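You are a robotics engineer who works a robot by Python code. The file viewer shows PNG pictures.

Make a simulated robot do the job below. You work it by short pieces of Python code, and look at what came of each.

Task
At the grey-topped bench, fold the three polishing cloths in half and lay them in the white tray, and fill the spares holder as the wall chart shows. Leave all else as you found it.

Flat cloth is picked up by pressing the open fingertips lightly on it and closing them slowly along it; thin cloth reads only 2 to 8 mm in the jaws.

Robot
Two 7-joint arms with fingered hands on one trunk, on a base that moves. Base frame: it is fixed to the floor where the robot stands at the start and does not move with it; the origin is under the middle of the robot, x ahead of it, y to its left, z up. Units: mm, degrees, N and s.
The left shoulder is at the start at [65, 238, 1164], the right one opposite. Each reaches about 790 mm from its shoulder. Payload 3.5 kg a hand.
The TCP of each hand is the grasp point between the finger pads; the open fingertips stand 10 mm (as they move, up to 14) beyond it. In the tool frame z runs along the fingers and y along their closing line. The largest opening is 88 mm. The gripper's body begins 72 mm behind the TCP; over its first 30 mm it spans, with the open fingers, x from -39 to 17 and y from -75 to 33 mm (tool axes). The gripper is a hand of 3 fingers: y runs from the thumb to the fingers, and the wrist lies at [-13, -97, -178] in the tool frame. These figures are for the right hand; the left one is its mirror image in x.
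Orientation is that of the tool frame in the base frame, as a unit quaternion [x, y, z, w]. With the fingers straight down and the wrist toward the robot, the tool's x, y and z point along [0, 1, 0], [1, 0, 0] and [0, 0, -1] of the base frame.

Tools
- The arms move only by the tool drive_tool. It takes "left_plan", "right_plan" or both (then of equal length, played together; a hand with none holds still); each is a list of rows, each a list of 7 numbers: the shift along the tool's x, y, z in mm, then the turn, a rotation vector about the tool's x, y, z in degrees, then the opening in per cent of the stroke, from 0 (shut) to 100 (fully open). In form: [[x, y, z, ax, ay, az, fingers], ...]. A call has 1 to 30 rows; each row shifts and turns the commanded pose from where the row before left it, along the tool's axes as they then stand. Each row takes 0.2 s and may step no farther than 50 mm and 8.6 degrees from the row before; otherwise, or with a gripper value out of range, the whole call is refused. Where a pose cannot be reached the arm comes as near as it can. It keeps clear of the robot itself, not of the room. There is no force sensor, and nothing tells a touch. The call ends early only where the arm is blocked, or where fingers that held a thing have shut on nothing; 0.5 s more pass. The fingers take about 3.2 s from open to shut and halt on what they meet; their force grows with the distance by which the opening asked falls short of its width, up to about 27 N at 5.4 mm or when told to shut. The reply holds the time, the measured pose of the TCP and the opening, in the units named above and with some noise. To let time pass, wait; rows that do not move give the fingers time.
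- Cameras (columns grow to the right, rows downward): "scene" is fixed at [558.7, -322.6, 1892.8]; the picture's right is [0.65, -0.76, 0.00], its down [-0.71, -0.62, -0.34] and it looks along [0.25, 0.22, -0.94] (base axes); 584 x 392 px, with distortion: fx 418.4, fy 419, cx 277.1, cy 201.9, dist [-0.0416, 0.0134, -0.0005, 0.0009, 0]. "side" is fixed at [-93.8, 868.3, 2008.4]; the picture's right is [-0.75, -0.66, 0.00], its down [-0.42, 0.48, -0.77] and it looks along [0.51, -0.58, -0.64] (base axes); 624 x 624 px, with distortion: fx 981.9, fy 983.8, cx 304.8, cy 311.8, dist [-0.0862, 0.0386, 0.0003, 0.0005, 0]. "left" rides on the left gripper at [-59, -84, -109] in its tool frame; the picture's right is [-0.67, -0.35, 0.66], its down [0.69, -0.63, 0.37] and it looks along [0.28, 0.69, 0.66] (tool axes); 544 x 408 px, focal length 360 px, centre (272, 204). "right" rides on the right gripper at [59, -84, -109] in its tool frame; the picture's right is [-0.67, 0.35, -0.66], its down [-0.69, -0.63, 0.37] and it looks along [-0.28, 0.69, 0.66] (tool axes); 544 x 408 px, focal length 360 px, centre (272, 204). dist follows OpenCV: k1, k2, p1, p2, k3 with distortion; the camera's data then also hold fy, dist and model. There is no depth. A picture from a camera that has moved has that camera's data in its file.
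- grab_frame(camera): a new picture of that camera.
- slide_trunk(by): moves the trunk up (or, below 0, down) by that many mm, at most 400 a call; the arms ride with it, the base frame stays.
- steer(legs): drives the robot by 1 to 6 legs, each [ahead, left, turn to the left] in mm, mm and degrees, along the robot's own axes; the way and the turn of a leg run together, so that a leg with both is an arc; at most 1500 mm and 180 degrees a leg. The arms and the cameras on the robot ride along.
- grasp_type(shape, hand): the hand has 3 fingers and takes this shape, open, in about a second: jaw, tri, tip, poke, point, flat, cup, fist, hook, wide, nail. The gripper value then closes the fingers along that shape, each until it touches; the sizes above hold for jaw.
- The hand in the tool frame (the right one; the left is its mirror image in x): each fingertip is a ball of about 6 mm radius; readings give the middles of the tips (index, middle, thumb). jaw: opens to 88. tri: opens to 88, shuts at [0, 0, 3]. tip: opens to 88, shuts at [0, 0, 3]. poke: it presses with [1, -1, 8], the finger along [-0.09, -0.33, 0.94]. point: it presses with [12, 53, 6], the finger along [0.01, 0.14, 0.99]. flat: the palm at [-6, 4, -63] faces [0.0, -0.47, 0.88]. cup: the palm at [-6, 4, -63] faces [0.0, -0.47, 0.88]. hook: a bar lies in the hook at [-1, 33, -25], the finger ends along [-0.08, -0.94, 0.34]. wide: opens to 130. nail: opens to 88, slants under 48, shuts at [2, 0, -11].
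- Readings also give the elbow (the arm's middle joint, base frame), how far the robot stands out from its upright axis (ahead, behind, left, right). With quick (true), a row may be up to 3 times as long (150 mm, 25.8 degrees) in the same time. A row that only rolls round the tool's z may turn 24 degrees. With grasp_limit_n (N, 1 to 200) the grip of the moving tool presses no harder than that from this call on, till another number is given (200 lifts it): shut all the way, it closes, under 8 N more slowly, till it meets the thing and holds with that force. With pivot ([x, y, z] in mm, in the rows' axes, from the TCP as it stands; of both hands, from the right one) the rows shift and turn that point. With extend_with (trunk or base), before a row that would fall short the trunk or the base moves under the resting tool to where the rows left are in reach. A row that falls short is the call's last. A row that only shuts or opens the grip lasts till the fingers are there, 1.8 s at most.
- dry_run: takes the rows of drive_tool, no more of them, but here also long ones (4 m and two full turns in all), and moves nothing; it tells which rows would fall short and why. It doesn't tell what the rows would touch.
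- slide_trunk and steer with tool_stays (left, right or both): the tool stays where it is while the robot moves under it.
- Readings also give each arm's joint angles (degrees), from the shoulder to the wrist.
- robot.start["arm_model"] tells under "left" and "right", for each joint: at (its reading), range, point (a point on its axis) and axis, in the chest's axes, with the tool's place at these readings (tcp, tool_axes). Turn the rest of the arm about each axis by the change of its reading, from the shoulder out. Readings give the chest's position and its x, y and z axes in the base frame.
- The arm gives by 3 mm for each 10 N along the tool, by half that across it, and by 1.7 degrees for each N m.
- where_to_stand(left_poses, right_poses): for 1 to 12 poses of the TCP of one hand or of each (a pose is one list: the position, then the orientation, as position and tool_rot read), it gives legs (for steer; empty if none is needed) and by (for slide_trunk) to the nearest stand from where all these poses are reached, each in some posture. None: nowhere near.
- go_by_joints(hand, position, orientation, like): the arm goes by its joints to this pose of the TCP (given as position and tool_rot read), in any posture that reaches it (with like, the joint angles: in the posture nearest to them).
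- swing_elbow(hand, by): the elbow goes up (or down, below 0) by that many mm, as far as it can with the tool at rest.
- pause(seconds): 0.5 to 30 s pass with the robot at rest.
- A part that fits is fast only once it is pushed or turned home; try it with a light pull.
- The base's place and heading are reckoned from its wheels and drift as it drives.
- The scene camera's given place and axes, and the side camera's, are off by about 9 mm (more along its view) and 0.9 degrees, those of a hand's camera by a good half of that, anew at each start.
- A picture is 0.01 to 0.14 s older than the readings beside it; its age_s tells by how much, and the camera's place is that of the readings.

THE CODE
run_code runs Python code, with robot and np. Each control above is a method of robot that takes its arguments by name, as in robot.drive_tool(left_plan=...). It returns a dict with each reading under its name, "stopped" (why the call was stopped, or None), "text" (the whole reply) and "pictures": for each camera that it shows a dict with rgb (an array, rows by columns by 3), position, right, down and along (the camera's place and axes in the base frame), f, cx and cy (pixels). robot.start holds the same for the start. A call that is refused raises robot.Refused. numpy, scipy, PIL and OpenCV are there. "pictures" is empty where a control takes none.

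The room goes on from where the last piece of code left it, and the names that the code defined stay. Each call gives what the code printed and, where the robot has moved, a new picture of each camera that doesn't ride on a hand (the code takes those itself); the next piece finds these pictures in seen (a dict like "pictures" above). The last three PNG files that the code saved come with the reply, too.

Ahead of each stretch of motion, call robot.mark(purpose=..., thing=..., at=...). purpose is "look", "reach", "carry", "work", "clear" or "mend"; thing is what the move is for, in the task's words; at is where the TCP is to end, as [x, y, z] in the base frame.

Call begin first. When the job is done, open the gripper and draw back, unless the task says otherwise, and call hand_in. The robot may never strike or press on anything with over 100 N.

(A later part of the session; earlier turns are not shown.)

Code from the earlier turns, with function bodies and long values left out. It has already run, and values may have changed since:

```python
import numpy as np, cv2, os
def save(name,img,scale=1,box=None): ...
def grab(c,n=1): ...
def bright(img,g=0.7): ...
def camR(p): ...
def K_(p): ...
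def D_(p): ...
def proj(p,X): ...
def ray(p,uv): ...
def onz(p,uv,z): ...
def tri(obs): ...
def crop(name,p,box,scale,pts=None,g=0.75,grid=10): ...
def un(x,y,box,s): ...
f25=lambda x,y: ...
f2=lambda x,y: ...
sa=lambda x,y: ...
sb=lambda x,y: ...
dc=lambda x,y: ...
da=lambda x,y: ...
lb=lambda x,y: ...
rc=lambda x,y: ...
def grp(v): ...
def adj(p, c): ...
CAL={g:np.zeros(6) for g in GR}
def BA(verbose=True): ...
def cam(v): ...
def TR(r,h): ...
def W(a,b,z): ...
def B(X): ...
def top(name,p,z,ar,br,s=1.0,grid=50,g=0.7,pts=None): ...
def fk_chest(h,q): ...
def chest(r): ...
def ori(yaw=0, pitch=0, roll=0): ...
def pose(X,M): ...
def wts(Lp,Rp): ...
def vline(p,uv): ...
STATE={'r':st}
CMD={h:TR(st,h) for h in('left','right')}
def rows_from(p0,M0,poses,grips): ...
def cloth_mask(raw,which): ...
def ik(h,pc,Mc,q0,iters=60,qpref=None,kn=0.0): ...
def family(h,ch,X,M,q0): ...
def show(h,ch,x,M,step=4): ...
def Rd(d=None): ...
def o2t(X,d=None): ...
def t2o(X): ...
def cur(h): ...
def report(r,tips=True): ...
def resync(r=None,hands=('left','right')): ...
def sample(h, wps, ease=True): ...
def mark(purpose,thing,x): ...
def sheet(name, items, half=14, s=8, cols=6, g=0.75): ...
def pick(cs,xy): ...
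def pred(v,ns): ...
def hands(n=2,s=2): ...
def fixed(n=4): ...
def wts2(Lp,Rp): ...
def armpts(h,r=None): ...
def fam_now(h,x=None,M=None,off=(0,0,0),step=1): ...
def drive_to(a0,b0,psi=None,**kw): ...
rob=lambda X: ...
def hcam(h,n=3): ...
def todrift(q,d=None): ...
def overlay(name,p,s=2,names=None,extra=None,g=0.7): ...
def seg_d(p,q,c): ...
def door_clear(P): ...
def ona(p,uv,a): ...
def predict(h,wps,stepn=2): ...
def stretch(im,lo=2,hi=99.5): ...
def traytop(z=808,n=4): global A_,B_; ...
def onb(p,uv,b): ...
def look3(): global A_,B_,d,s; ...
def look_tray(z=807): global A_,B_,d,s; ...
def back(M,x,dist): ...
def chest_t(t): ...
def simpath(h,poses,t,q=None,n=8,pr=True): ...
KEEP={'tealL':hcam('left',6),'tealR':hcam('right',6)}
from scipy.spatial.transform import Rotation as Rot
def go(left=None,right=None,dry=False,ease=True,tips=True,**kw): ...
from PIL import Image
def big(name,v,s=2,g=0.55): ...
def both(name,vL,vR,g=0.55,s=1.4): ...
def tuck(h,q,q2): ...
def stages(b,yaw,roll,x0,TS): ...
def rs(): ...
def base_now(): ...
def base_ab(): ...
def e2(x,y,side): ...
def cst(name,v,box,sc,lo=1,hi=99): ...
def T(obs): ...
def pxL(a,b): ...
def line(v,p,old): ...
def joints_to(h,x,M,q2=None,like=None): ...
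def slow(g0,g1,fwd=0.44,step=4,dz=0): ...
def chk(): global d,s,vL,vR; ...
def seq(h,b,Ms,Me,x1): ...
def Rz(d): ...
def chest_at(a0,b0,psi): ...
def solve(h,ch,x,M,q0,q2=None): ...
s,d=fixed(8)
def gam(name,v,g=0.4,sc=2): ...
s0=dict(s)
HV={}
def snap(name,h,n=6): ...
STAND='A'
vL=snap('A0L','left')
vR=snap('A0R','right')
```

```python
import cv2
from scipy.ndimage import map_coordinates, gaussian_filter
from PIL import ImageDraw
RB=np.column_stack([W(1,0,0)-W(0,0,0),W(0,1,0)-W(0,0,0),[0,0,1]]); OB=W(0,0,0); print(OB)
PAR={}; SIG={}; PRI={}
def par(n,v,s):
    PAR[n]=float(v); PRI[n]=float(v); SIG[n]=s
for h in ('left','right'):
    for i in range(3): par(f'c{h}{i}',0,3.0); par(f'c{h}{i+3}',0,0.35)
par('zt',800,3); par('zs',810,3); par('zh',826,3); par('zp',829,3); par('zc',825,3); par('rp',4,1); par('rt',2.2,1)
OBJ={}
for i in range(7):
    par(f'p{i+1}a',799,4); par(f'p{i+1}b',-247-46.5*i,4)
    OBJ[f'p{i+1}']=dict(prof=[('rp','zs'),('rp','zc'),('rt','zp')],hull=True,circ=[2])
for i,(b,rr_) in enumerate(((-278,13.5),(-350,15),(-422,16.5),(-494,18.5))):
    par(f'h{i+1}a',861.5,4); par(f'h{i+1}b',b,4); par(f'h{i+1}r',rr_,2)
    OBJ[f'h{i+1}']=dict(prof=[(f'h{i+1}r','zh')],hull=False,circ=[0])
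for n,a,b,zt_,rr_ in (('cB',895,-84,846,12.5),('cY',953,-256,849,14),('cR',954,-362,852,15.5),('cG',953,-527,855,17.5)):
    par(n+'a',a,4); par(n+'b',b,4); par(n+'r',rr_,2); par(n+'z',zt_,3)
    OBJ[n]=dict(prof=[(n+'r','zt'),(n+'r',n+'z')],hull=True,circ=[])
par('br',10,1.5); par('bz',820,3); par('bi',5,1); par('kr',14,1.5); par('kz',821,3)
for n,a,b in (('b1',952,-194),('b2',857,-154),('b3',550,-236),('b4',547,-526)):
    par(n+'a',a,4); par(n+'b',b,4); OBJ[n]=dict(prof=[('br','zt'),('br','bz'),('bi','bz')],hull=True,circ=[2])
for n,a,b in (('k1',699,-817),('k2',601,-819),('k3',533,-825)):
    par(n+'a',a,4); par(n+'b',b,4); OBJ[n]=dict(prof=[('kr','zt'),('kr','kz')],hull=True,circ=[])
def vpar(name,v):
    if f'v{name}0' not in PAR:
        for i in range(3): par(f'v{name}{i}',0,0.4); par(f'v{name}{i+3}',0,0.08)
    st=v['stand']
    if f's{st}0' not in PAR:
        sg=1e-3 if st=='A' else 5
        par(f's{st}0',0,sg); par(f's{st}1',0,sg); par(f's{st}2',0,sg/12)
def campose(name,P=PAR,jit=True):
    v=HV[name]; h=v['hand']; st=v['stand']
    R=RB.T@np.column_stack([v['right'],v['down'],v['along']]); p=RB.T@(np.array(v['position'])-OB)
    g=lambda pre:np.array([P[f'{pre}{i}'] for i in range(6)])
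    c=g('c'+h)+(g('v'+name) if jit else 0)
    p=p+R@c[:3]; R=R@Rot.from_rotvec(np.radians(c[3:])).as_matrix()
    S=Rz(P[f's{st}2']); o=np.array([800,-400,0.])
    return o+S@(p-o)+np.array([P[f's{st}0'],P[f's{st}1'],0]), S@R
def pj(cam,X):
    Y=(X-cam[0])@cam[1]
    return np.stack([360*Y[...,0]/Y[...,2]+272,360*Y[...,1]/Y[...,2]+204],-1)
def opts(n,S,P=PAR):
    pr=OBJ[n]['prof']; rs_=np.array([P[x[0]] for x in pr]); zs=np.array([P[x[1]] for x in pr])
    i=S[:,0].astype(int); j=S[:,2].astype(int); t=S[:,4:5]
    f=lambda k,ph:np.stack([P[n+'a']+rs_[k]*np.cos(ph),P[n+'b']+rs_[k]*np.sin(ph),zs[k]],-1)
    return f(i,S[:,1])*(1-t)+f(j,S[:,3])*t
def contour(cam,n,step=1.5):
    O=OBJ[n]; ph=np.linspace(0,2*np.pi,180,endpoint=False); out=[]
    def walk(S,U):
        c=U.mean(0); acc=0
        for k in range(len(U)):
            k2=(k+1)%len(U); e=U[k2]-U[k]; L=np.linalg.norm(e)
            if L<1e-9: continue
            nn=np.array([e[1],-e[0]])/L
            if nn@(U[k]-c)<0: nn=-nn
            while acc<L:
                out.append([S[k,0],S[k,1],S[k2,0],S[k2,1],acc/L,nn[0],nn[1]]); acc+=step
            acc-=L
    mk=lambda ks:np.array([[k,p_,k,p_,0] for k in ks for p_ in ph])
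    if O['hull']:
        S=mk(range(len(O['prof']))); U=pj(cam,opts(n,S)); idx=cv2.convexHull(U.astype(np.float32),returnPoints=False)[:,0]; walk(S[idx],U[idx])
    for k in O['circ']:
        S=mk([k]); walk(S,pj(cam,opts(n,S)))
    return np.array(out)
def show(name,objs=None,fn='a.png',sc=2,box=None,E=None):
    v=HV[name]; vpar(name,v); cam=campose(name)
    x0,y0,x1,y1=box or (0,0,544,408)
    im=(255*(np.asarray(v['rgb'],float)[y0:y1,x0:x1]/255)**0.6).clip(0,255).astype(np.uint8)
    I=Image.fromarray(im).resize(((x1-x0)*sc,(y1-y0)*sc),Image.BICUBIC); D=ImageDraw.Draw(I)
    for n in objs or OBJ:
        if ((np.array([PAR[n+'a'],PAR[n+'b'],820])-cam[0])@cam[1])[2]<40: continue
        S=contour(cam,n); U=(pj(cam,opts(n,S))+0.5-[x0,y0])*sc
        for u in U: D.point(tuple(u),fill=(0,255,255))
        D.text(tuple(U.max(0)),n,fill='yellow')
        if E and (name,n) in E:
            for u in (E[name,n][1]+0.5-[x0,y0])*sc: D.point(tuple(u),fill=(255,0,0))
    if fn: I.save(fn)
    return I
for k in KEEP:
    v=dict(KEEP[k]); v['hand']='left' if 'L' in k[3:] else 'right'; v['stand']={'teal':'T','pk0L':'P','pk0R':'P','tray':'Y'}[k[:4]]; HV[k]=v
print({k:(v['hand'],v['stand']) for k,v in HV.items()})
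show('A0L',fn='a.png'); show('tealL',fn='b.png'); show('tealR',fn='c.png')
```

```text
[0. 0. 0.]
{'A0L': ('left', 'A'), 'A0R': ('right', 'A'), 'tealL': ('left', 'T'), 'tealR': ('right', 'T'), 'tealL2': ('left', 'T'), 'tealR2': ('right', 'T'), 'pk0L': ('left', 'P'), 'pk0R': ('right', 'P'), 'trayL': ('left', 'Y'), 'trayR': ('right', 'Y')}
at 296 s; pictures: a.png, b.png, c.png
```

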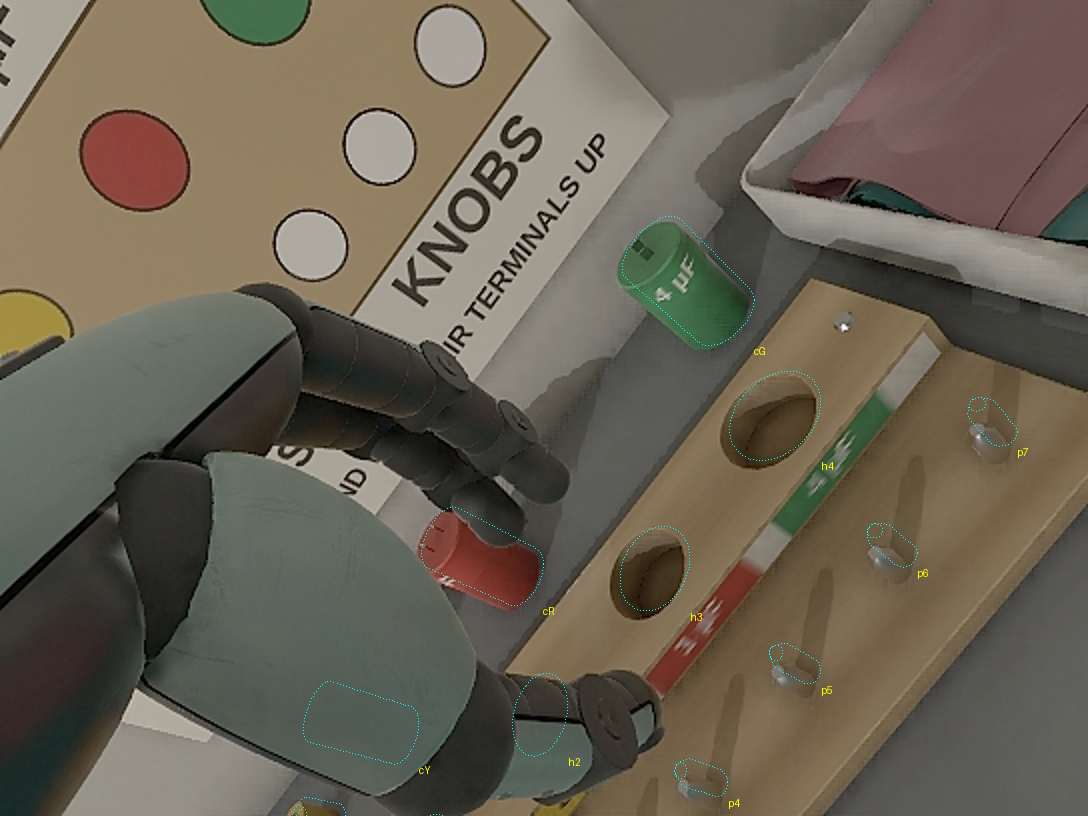

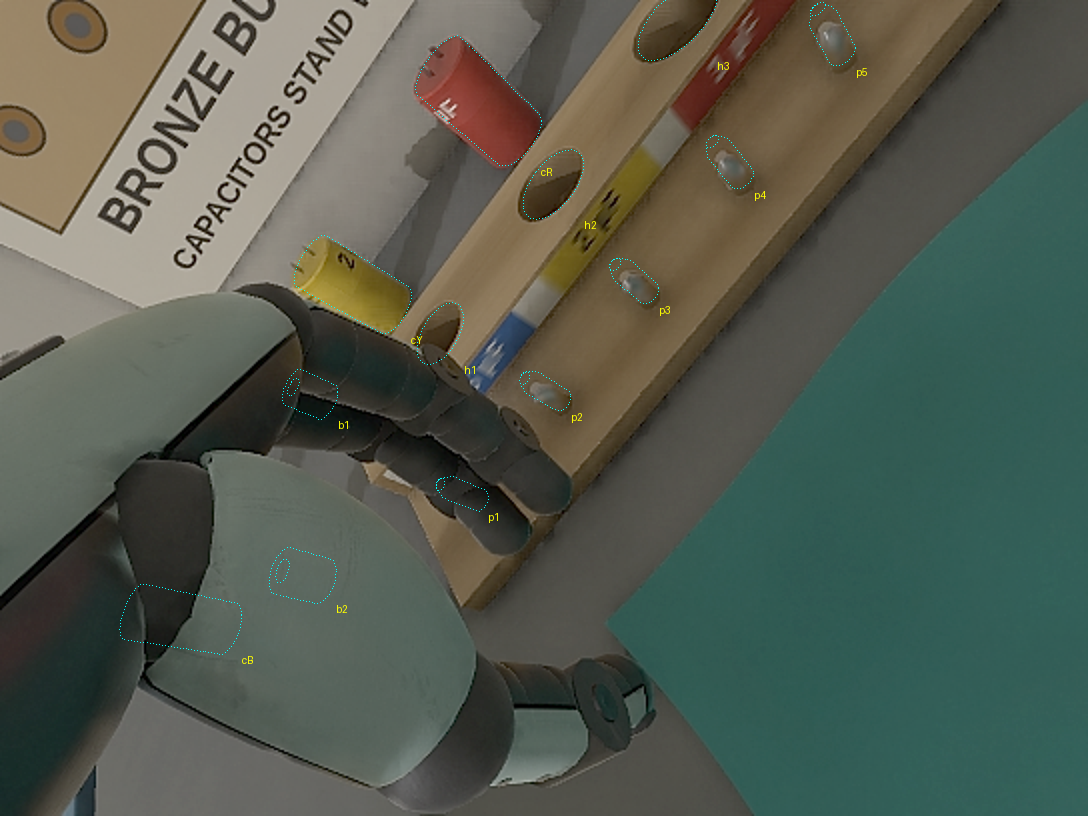

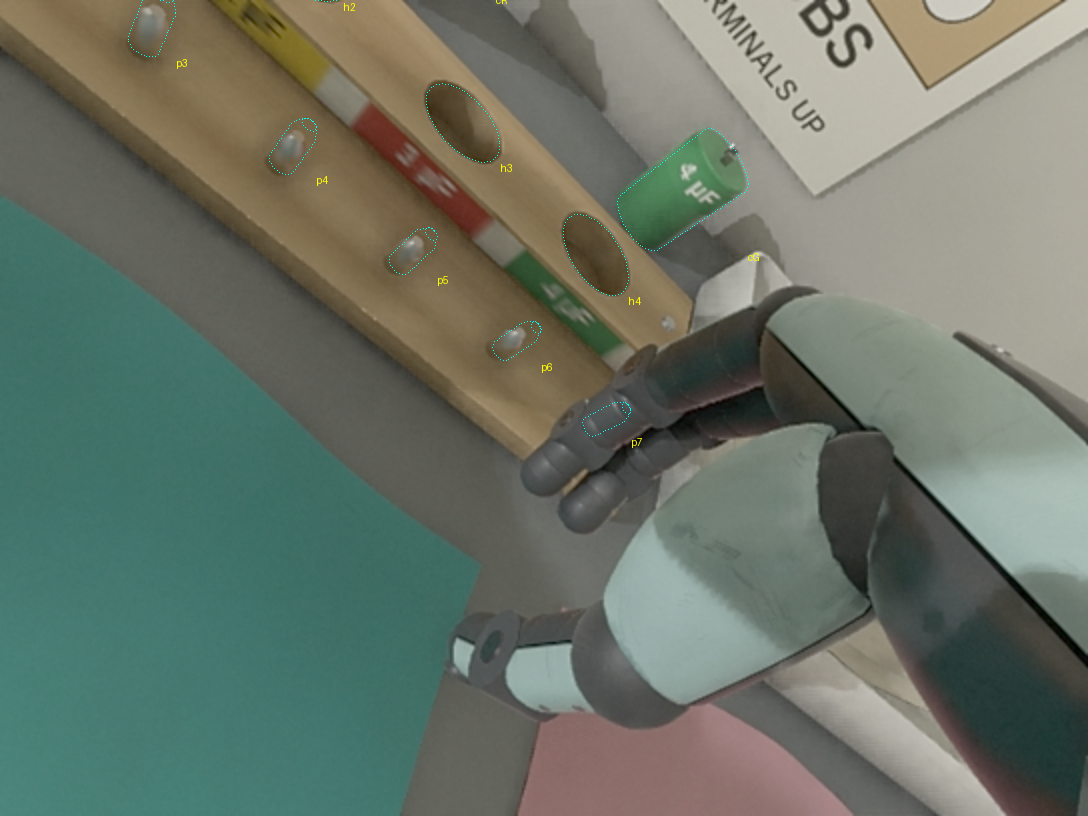

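```python
def handmask(name):
    v=HV[name]
    if 'mask' in v: return v['mask']
    m=np.zeros((816,1088),np.uint8); L=v['hand']=='left'
    poly=np.array([(0,325),(230,278),(295,276),(318,305),(312,395),(290,445),(410,510),(478,620),(490,655),(528,675),(525,780),(400,816),(0,816)])
    if not L: poly=np.array([(1088,325),(860,283),(785,278),(750,305),(755,395),(770,420),(660,490),(598,570),(592,600),(562,630),(560,720),(690,735),(860,640),(1000,816),(1088,816)])
    cv2.fillPoly(m,[poly.astype(np.int32)],255)
    tips=v.get('tips') or ([[-5,26,3],[9,26,3],[0,-26,3]] if L else [[5,26,3],[-9,26,3],[0,-26,3]])
    sx=-1 if L else 1
    Rc=np.array([[-0.67,-0.35,0.66],[0.69,-0.63,0.37],[0.28,0.69,0.66]]) if L else np.array([[-0.67,0.35,-0.66],[-0.69,-0.63,0.37],[-0.28,0.69,0.66]])
    pc=np.array([59*sx,-84,-109.])+Rc.T@CAL[v['hand']][:3]*0
    def pp(X):
        Y=Rc@(np.array(X,float)-pc); return (int(2*(360*Y[0]/Y[2]+272))+(0 if L else -10),int(2*(360*Y[1]/Y[2]+204))+(15 if L else -15))
    for t in tips[:2]:
        k=(t[0],0.45*t[1]+27,-28); k2=(t[0],0.25*t[1]+33,-60)
        cv2.line(m,pp(t),pp(k),255,84); cv2.line(m,pp(k),pp(k2),255,100)
    t=tips[2]; cv2.line(m,pp(t),pp((0,0.6*t[1]-18,-35)),255,110)
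    v['mask']=cv2.resize(m,(544,408),interpolation=cv2.INTER_AREA)>0
    return v['mask']
def chan(name):
    v=HV[name]
    if 'lab' not in v:
        lab=cv2.cvtColor((np.asarray(v['rgb'],np.float32)/255),cv2.COLOR_RGB2Lab)
        v['lab']=np.stack([gaussian_filter(lab[...,k],0.6) for k in range(3)],-1)
    return v['lab']
WCH={'p':(0.35,1,1.5),'h':(1,0.3,0.3),'c':(0.3,1,1),'b':(0.5,1,1),'k':(1,0.5,0.5)}
USE={}
def edges(name,n,R=3.0,thr=0.6):
    cam=campose(name); S=contour(cam,n); U=pj(cam,opts(n,S)); N=S[:,5:7]; lab=chan(name); m=handmask(name)
    ts=np.arange(-R-1,R+1.01,0.25); Q=U[:,None]+N[:,None]*ts[None,:,None]
    ok=(Q[...,0].min(1)>1)&(Q[...,0].max(1)<542)&(Q[...,1].min(1)>1)&(Q[...,1].max(1)<406)
    ok&=~(map_coordinates(m.astype(float),[U[:,1],U[:,0]],order=0,mode='nearest')>0)
    w=WCH[n[0]]; G=0
    for k in range(3):
        pr=map_coordinates(lab[...,k],[Q[...,1],Q[...,0]],order=3,mode='nearest',prefilter=False)
        G=G+(w[k]*(pr[:,4:]-pr[:,:-4]))**2
    G=np.sqrt(G); tt=ts[2:-2]; Gw=G*np.exp(-0.5*(tt/(R*0.9))**2)
    i=Gw.argmax(1); r_=np.arange(len(U))
    for _ in range(4):
        i=np.clip(i,1,len(tt)-2); i=i+np.where(G[r_,i+1]>G[r_,i],1,np.where(G[r_,i-1]>G[r_,i],-1,0))
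    ok&=(i>0)&(i<len(tt)-1); i=np.clip(i,1,len(tt)-2)
    g0,g1,g2=G[r_,i-1],G[r_,i],G[r_,i+1]; t=tt[i]+0.25*np.clip(0.5*(g0-g2)/(g0-2*g1+g2-1e-9),-1,1)
    ok&=g1>thr
    return S[ok],(U+N*t[:,None])[ok],np.minimum(g1[ok]/np.median(g1[ok]),1.3) if ok.any() else np.array([])
EXTRA=[]
def fit(views,free=None,Rs=(4,3,2,1.5),pr=True):
    for nm in views: vpar(nm,HV[nm])
    for R in Rs:
        E={(nm,n):edges(nm,n,R) for nm in views for n in USE[nm]}
        E={k:e for k,e in E.items() if len(e[0])>5}
        names=set()
        for nm,n in E:
            v=HV[nm]; names|={f'c{v["hand"]}{i}' for i in range(6)}|{f'v{nm}{i}' for i in range(6)}|{f's{v["stand"]}{i}' for i in range(3)}|{n+'a',n+'b'}|{x for p_ in OBJ[n]['prof'] for x in p_}
        names=sorted(x for x in names if free is None or free(x))
        def res1(P,key,cam):
            S,U,w=E[key]; return ((pj(cam,opts(key[1],S,P))-U)*S[:,5:7]).sum(1)*w
        dep={}
        for key in E:
            v=HV[key[0]]
            dep[key]=[x for x in names if x[:-1] in ('c'+v['hand'],'v'+key[0],'s'+v['stand']) or x in (key[1]+'a',key[1]+'b') or any(x in p_ for p_ in OBJ[key[1]]['prof'])]
        ix={x:i for i,x in enumerate(names)}
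        for it in range(4):
            H=np.diag([1/SIG[x]**2 for x in names]); g=np.array([(PAR[x]-PRI[x])/SIG[x]**2 for x in names])
            cams={nm:campose(nm) for nm in views}; dc={}
            for key in E:
                r0=res1(PAR,key,cams[key[0]]); J=[]
                for x in dep[key]:
                    P=dict(PAR); P[x]+=0.01
                    if x[0] in 'vs' or x.startswith(('cleft','cright')):
                        if (key[0],x) not in dc: dc[key[0],x]=campose(key[0],P)
                        cam=dc[key[0],x]
                    else: cam=cams[key[0]]
                    J.append((res1(P,key,cam)-r0)/0.01)
                if not J: continue
                J=np.array(J).T; w=1/(1+(r0/0.5)**2)/0.9**2; ii=[ix[x] for x in dep[key]]
                H[np.ix_(ii,ii)]+=J.T@(J*w[:,None]); g[ii]+=J.T@(w*r0)
            for fn_,xs in EXTRA:
                xs=[x for x in xs if x in ix]
                if not xs: continue
                r0=np.atleast_1d(fn_(PAR)); J=[]
                for x in xs:
                    P=dict(PAR); P[x]+=0.01; J.append((np.atleast_1d(fn_(P))-r0)/0.01)
                J=np.array(J).T; ii=[ix[x] for x in xs]; H[np.ix_(ii,ii)]+=J.T@J; g[ii]+=J.T@r0
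            dx=-np.linalg.solve(H,g)
            for x,dd in zip(names,dx): PAR[x]+=dd
    sd=dict(zip(names,np.sqrt(np.diag(np.linalg.inv(H)))))
    if pr:
        for nm in views:
            cam=campose(nm); print(nm,{n:round(float(np.median(np.abs(res1(PAR,(nm,n),cam)))),2) for m_,n in E if m_==nm},'jit',np.round([PAR[f'v{nm}{i}'] for i in range(6)],2))
        print({x:(round(PAR[x],1 if x[0] not in 'c' else 2),round(float(sd[x]),1)) for x in names if x[0]!='v'})
    return E
for n in OBJ:
    for k,dv in (('a',-2),('b',4)): PAR[n+k]+=dv; PRI[n+k]+=dv
for i in range(7): PAR[f'p{i+1}a']-=1; PAR[f'p{i+1}b']+=0.5
par('zp',823,3); par('zc',819.5,3); par('rp',3.8,1); par('rt',2,1)
for nm in HV: vpar(nm,HV[nm])
PAR['sT0']=-2; PAR['sT1']=4
ims=[show(nm,fn=None,sc=1) for nm in ('tealL2','tealR2','pk0L','pk0R','trayL','A0R')]
I=Image.new('RGB',(544*3,816))
for k,im in enumerate(ims): I.paste(im,(544*(k%3),408*(k//3)))
I.save('a.png')
m=handmask('tealL'); m2=handmask('tealR')
Image.fromarray(np.hstack([np.where(m[...,None],HV['tealL']['rgb']*0.5+100,HV['tealL']['rgb']),np.where(m2[...,None],HV['tealR']['rgb']*0.5+100,HV['tealR']['rgb'])]).astype(np.uint8)).save('b.png')
```

```text
at 296 s; pictures: a.png, b.png
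```

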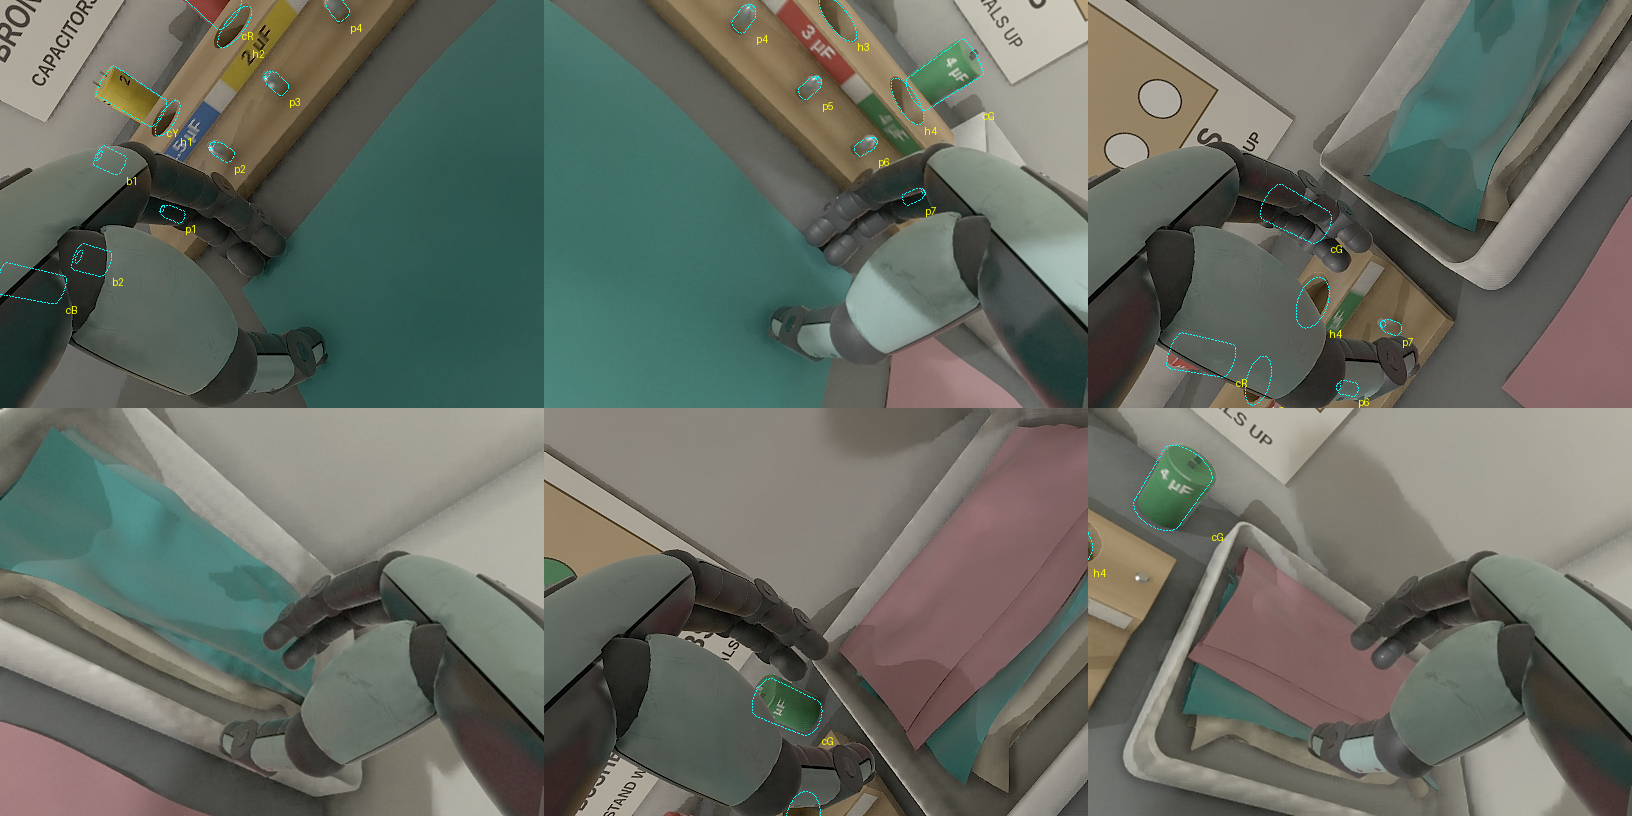

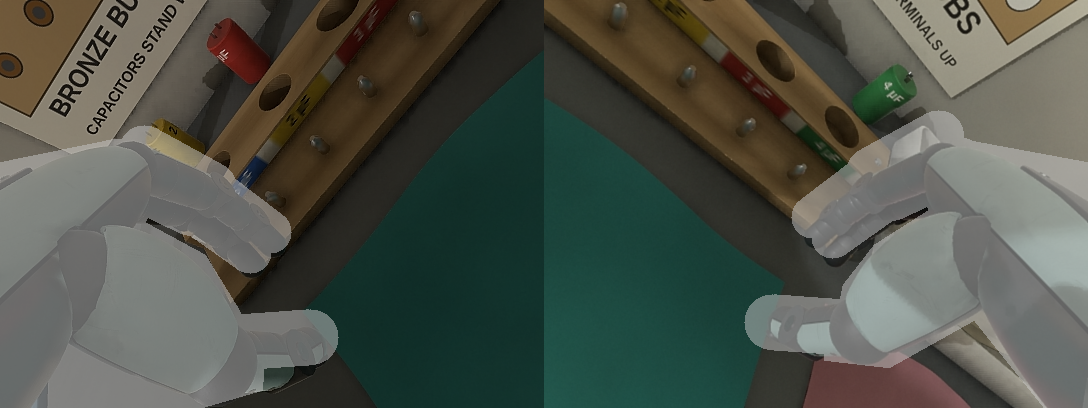

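```python
mark('reach','bronze bush and knob',(697,-813,850))
MB=ori(-8,0); MK=ori(-28,0)
wl=[(8,(775,-250,893),ori(-10,4),40)]
wr=[(8,(715,-755,895),ori(-25,3),48)]
predict('right',wr,8); predict('left',wl,8)
r=go(left=wl,right=wr,tips=False)
snap('A1L','left'); snap('A1R','right')
wl=[(7,(848,-152,862),MB,38)]
wr=[(7,(690,-808,850),MK,48)]
predict('right',wr,7); predict('left',wl,7)
r=go(left=wl,right=wr)
snap('A2L','left'); snap('A2R','right')
def multi(names,fn='a.png',sc=1,cols=2,E=None,objs=None):
    ims=[show(nm,objs=objs,fn=None,sc=sc,E=E) for nm in names]; w,h_=ims[0].size
    I=Image.new('RGB',(w*cols,h_*((len(ims)+cols-1)//cols)))
    for k,im in enumerate(ims): I.paste(im,(w*(k%cols),h_*(k//cols)))
    I.save(fn)
show('A1L',fn='a.png'); show('A2L',fn='b.png'); multi(['A1R','A2R'],'c.png')
```

```text
right 8 e 0.0 [ 54.  23.  19.  74.  43. -99.  25.] el [ 393. -585.  943.] wr [ 612. -720. 1071.] 163.0
   left 8 e 0.0 [  82.   53.  -74.  112.   73. -101.  123.] el [ 676.   67. 1101.] wr [ 667. -218. 1067.] 
t 298.4 stopped None base [ 217.4 -176.3] -20.9 chest [ 240. -184. 1120.] out [730.0, 260.0, 450.0, 420.0]
  left [ 775.1 -249.8  892.7] err [ 0.1  0.2 -0.3] [-0.3 -0.1  0. ] w 35.7 el [ 674.   69. 1100.] q [  82   53  -74  112   72 -101  124]
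  right [ 716.7 -755.7  894.6] err [ 1.7 -0.7 -0.4] [ 0.1  0.1 -0.2] w 41.9 el [ 392. -585.  945.] q [ 55  23  19  73  42 -98  25]
   right 7 e 0.0 [ 53.  28.  20.  63.  42. -90.  19.] el [ 377. -607.  948.] wr [ 597. -772. 1031.] 129.0
   left 7 e 0.0 [ 74.  66. -71. 104.  70. -80. 101.] el [ 654.  139. 1100.] wr [ 752. -125. 1043.] 
t 300.2 stopped None base [ 217.4 -176.3] -20.9 chest [ 240. -184. 1120.] out [730.0, 260.0, 520.0, 470.0]
  left [ 848.5 -151.6  862.2] err [0.5 0.4 0.2] [-0.  -0.2 -0. ] w 34.2 el [ 652.  141. 1097.] q [ 73  65 -70 104  69 -81 101]
      tips [[-5.1, 22.6, 3.8], [10.8, 23.1, 3.6], [0.6, -24.3, 2.1]]
  right [ 692.2 -808.9  849.9] err [ 2.2 -0.9 -0.1] [-0.4 -0.   0. ] w 41.9 el [ 376. -607.  950.] q [ 53  28  20  63  42 -89  19]
      tips [[5.6, 27.2, 4.0], [-10.7, 27.5, 3.1], [-0.1, -27.6, 1.7]]
at 300 s; pictures: scene, side, a.png, b.png, c.png
```

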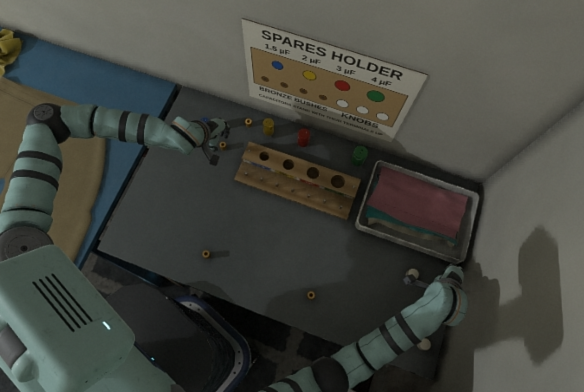

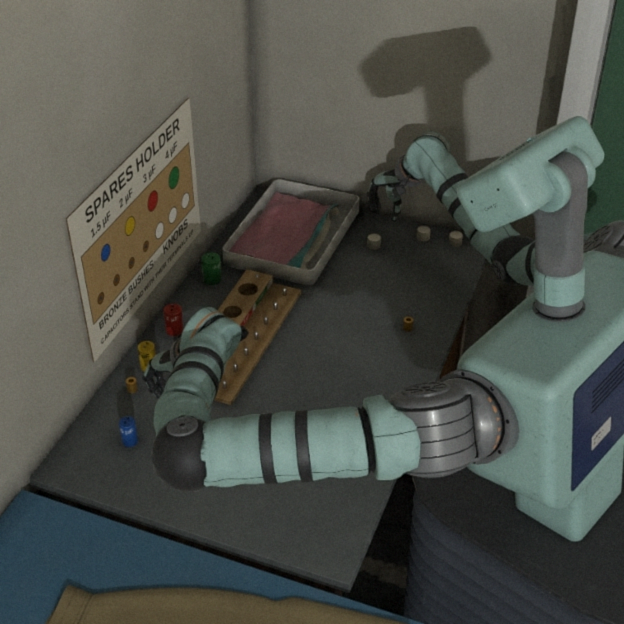

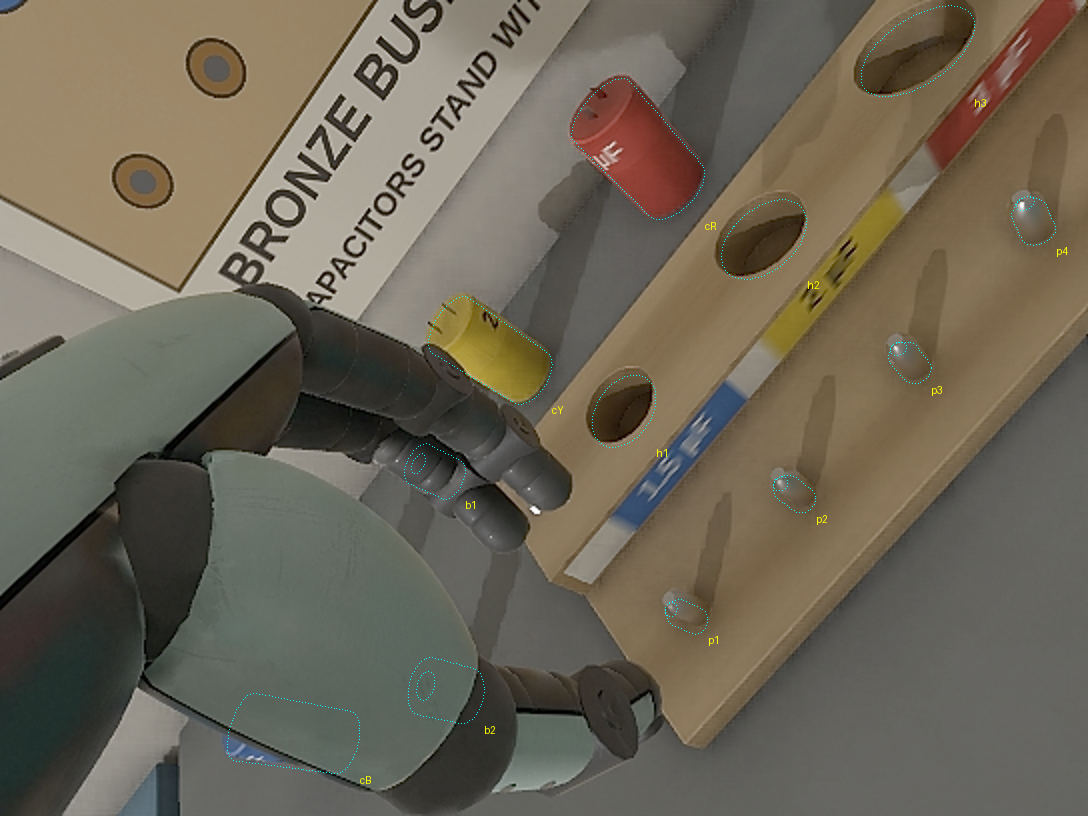

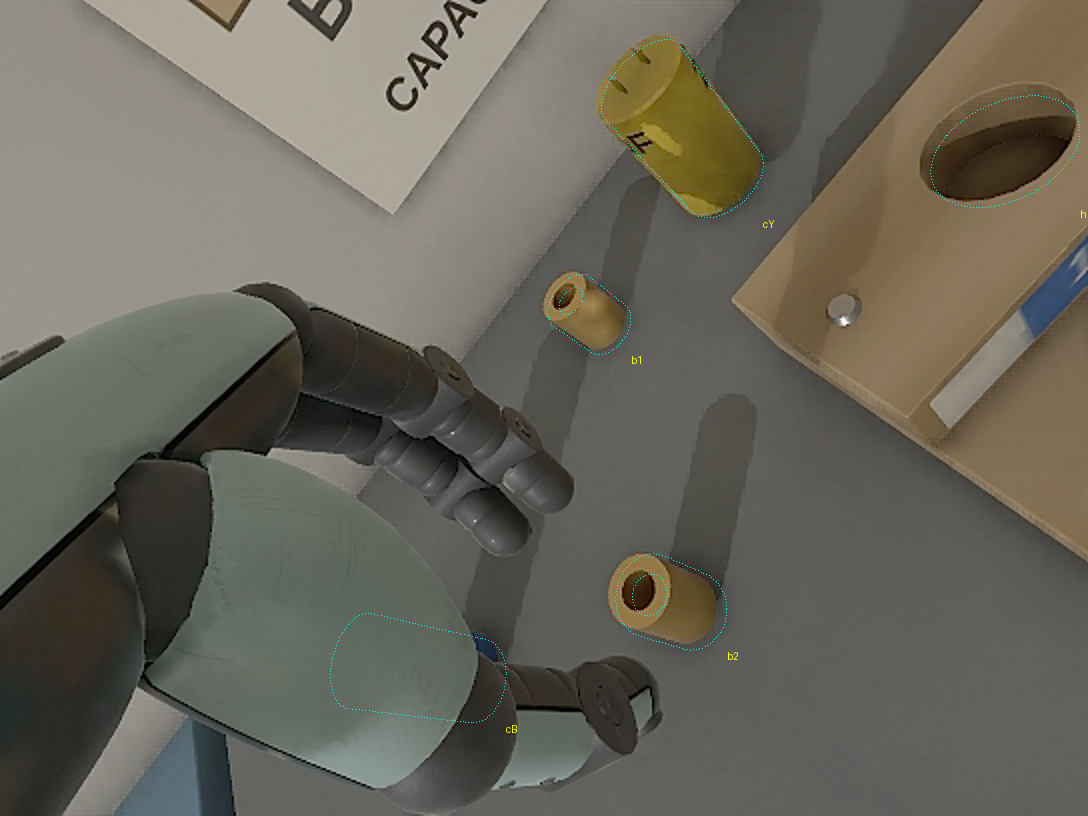

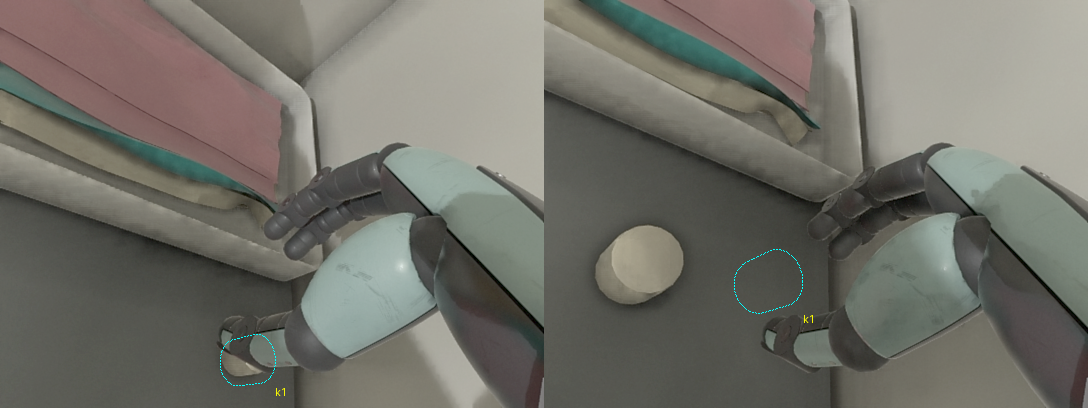

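```python
def bp(name,uv,z):
    p,R=campose(name); dd=R@np.array([(uv[0]-272)/360,(uv[1]-204)/360,1]); return p+dd*(z-p[2])/dd[2]
x=bp('A2R',(103.5,258),822); print(x)
par('k1a',x[0],4); par('k1b',x[1],4)
for v in HV.values(): v.pop('mask',None)
_src=None
def handmask(name):
    v=HV[name]
    if 'mask' in v: return v['mask']
    m=np.zeros((816,1088),np.uint8); L=v['hand']=='left'
    poly=np.array([(0,325),(230,282),(295,278),(318,305),(312,395),(290,445),(410,510),(478,620),(490,655),(528,675),(525,780),(400,816),(0,816)])
    if not L: poly=np.array([(1088,325),(860,283),(785,278),(750,305),(755,395),(770,420),(660,490),(598,570),(592,600),(562,630),(560,720),(690,735),(860,640),(1000,816),(1088,816)])
    cv2.fillPoly(m,[poly.astype(np.int32)],255)
    tips=v.get('tips') or ([[-5,26,3],[9,26,3],[0,-26,3]] if L else [[5,26,3],[-9,26,3],[0,-26,3]])
    if 'tcp' in v: c0=v['tcp']; Rc=(c0[1].T@np.column_stack([v['right'],v['down'],v['along']])).T; pc=c0[1].T@(np.array(v['position'])-c0[0]); CT[v['hand']]=(Rc,pc)
    Rc,pc=CT[v['hand']]
    def pp(X):
        Y=Rc@(np.array(X,float)-pc); return (int(2*(360*Y[0]/Y[2]+272)),int(2*(360*Y[1]/Y[2]+204)))
    for t in tips[:2]:
        k=(t[0],0.55*t[1]+19,-26); k2=(t[0],0.25*t[1]+26,-58)
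        cv2.line(m,pp(t),pp(k),255,76); cv2.line(m,pp(k),pp(k2),255,92)
    t=tips[2]; cv2.line(m,pp(t),pp((0,0.6*t[1]-14,-35)),255,100)
    v['mask']=cv2.resize(m,(544,408),interpolation=cv2.INTER_AREA)>0
    return v['mask']
CT={}; handmask('A2L'); handmask('A2R')
Image.fromarray(np.hstack([np.where(handmask(k)[...,None],HV[k]['rgb']*0.7+60,HV[k]['rgb']) for k in ('A2L','A2R')]).astype(np.uint8)).save('c.png')
PAR['zh']=829; PAR['zp']=826; PAR['zc']=822.5; PAR['zs']=811; PAR['zt']=801; PAR['bz']=822; PAR['kz']=823; PAR['br']=9.3; PAR['b2b']+=1
for i in range(4): PAR[f'h{i+1}a']-=1
USE.update({'A0L':['p4','p5','p6','p7','h3','h4','cG','cR'],'A0R':['cG'],'A1L':['p1','p2','p3','p4','h1','h2','h3','cR','cY'],'A2L':['b1','b2','cY','h1'],'A2R':['k1'],
 'tealL':['p2','p3','p4','p5','h2','h3','cR'],'tealR':['p3','p4','p5','p6','h3','h4','cG'],'tealL2':['p2','p3','h1','h2'],'tealR2':['p4','p5','p6','h3','h4']})
VW=list(USE)
E=fit(VW,Rs=(5,4,3,2,1.5))
show('A1L',fn='a.png',E=E,sc=4,box=(280,0,544,330)); show('A2L',fn='b.png',E=E,sc=4,box=(250,0,544,330))
```

```text
[ 691.38 -749.83  822.  ]
A0L {'p4': 0.21, 'p5': 0.31, 'p6': 0.27, 'p7': 0.31, 'h3': 0.11, 'h4': 0.1, 'cG': 0.09, 'cR': 0.1} jit [-0.16  0.04 -0.09 -0.03 -0.05 -0.01]
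A0R {'cG': 0.17} jit [ 0.05  0.04 -0.1  -0.01 -0.01  0.  ]
A1L {'p1': 0.41, 'p2': 0.33, 'p3': 0.35, 'p4': 0.24, 'h1': 0.11, 'h2': 0.09, 'h3': 0.12, 'cR': 0.11, 'cY': 0.11} jit [-0.12  0.01 -0.05  0.04  0.   -0.01]
A2L {'b1': 0.08, 'b2': 0.05, 'cY': 0.13, 'h1': 0.17} jit [ 0.14 -0.11  0.    0.01  0.02 -0.02]
A2R {'k1': 0.18} jit [ 0.01 -0.01  0.01  0.   -0.    0.  ]
tealL {'p2': 0.25, 'p3': 0.25, 'p4': 0.18, 'p5': 0.37, 'h2': 0.06, 'h3': 0.05, 'cR': 0.15} jit [-0.01 -0.05  0.07  0.    0.01  0.03]
tealR {'p3': 0.24, 'p4': 0.31, 'p5': 0.26, 'p6': 0.22, 'h3': 0.09, 'h4': 0.09, 'cG': 0.24} jit [-0.04  0.05  0.11  0.    0.   -0.  ]
tealL2 {'p2': 0.26, 'p3': 0.42, 'h1': 0.11, 'h2': 0.09} jit [ 0.18  0.12  0.08 -0.02  0.01 -0.  ]
tealR2 {'p4': 0.42, 'p5': 0.45, 'p6': 0.36, 'h3': 0.16, 'h4': 0.11} jit [-0.04 -0.06 -0.06  0.01  0.01 -0.01]
{'b1a': (np.float64(950.0), 1.1), 'b1b': (np.float64(-190.1), 1.0), 'b2a': (np.float64(855.3), 1.0), 'b2b': (np.float64(-150.1), 1.0), 'bi': (np.float64(4.8), 0.1), 'br': (np.float64(8.9), 0.1), 'bz': (np.float64(822.4), 0.9), 'cGa': (np.float64(954.42), 1.2), 'cGb': (np.float64(-522.98), 1.0), 'cGr': (np.float64(18.24), 0.1), 'cGz': (np.float64(853.91), 0.9), 'cRa': (np.float64(954.17), 1.0), 'cRb': (np.float64(-358.42), 0.9), 'cRr': (np.float64(16.46), 0.1), 'cRz': (np.float64(851.65), 0.9), 'cYa': (np.float64(952.21), 1.0), 'cYb': (np.float64(-252.12), 1.0), 'cYr': (np.float64(14.76), 0.1), 'cYz': (np.float64(849.07), 0.9), 'cleft0': (np.float64(1.5), 1.0), 'cleft1': (np.float64(0.54), 0.9), 'cleft2': (np.float64(0.35), 0.9), 'cleft3': (np.float64(-0.02), 0.1), 'cleft4': (np.float64(-0.18), 0.1), 'cleft5': (np.float64(-0.2), 0.1), 'cright0': (np.float64(-0.81), 1.0), 'cright1': (np.float64(1.28), 1.0), 'cright2': (np.float64(-2.59), 0.9), 'cright3':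 (np.float64(0.18), 0.2), 'cright4': (np.float64(0.03), 0.1), 'cright5': (np.float64(-0.08), 0.1), 'h1a': (np.float64(860.9), 0.9), 'h1b': (np.float64(-274.7), 0.9), 'h1r': (np.float64(14.1), 0.1), 'h2a': (np.float64(860.9), 0.9), 'h2b': (np.float64(-346.6), 0.9), 'h2r': (np.float64(15.9), 0.1), 'h3a': (np.float64(860.8), 0.9), 'h3b': (np.float64(-418.4), 0.9), 'h3r': (np.float64(17.6), 0.1), 'h4a': (np.float64(860.7), 1.0), 'h4b': (np.float64(-490.2), 0.9), 'h4r': (np.float64(19.4), 0.1), 'k1a': (np.float64(690.1), 1.1), 'k1b': (np.float64(-749.1), 1.1), 'kr': (np.float64(13.7), 0.1), 'kz': (np.float64(820.7), 1.0), 'p1a': (np.float64(796.9), 0.9), 'p1b': (np.float64(-244.7), 0.9), 'p2a': (np.float64(796.9), 0.9), 'p2b': (np.float64(-290.6), 0.9), 'p3a': (np.float64(796.9), 0.9), 'p3b': (np.float64(-336.7), 0.9), 'p4a': (np.float64(796.9), 0.9), 'p4b': (np.float64(-382.6), 0.9), 'p5a': (np.float64(796.9), 0.9), 'p5b': (np.float64(-428.6), 0.9), 'p6a': (np.float64(796.9), 0.9), 'p6b': (np.float64(-474.5), 0.9), 'p7a': (np.float64(796.9), 1.0), 'p7b': (np.float64(-520.3), 0.9), 'rp': (np.float64(3.0), 0.0), 'rt': (np.float64(2.0), 0.0), 'sA0': (np.float64(-0.0), 0.0), 'sA1': (np.float64(0.0), 0.0), 'sA2': (np.float64(0.0), 0.0), 'sT0': (np.float64(0.9), 0.5), 'sT1': (np.float64(2.2), 0.4), 'sT2': (np.float64(0.0), 0.1), 'zc': (np.float64(819.4), 1.0), 'zh': (np.float64(827.1), 0.9), 'zp': (np.float64(824.3), 0.9), 'zs': (np.float64(808.3), 0.9), 'zt': (np.float64(800.6), 0.9)}
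at 300 s; pictures: c.png, a.png, b.png
```

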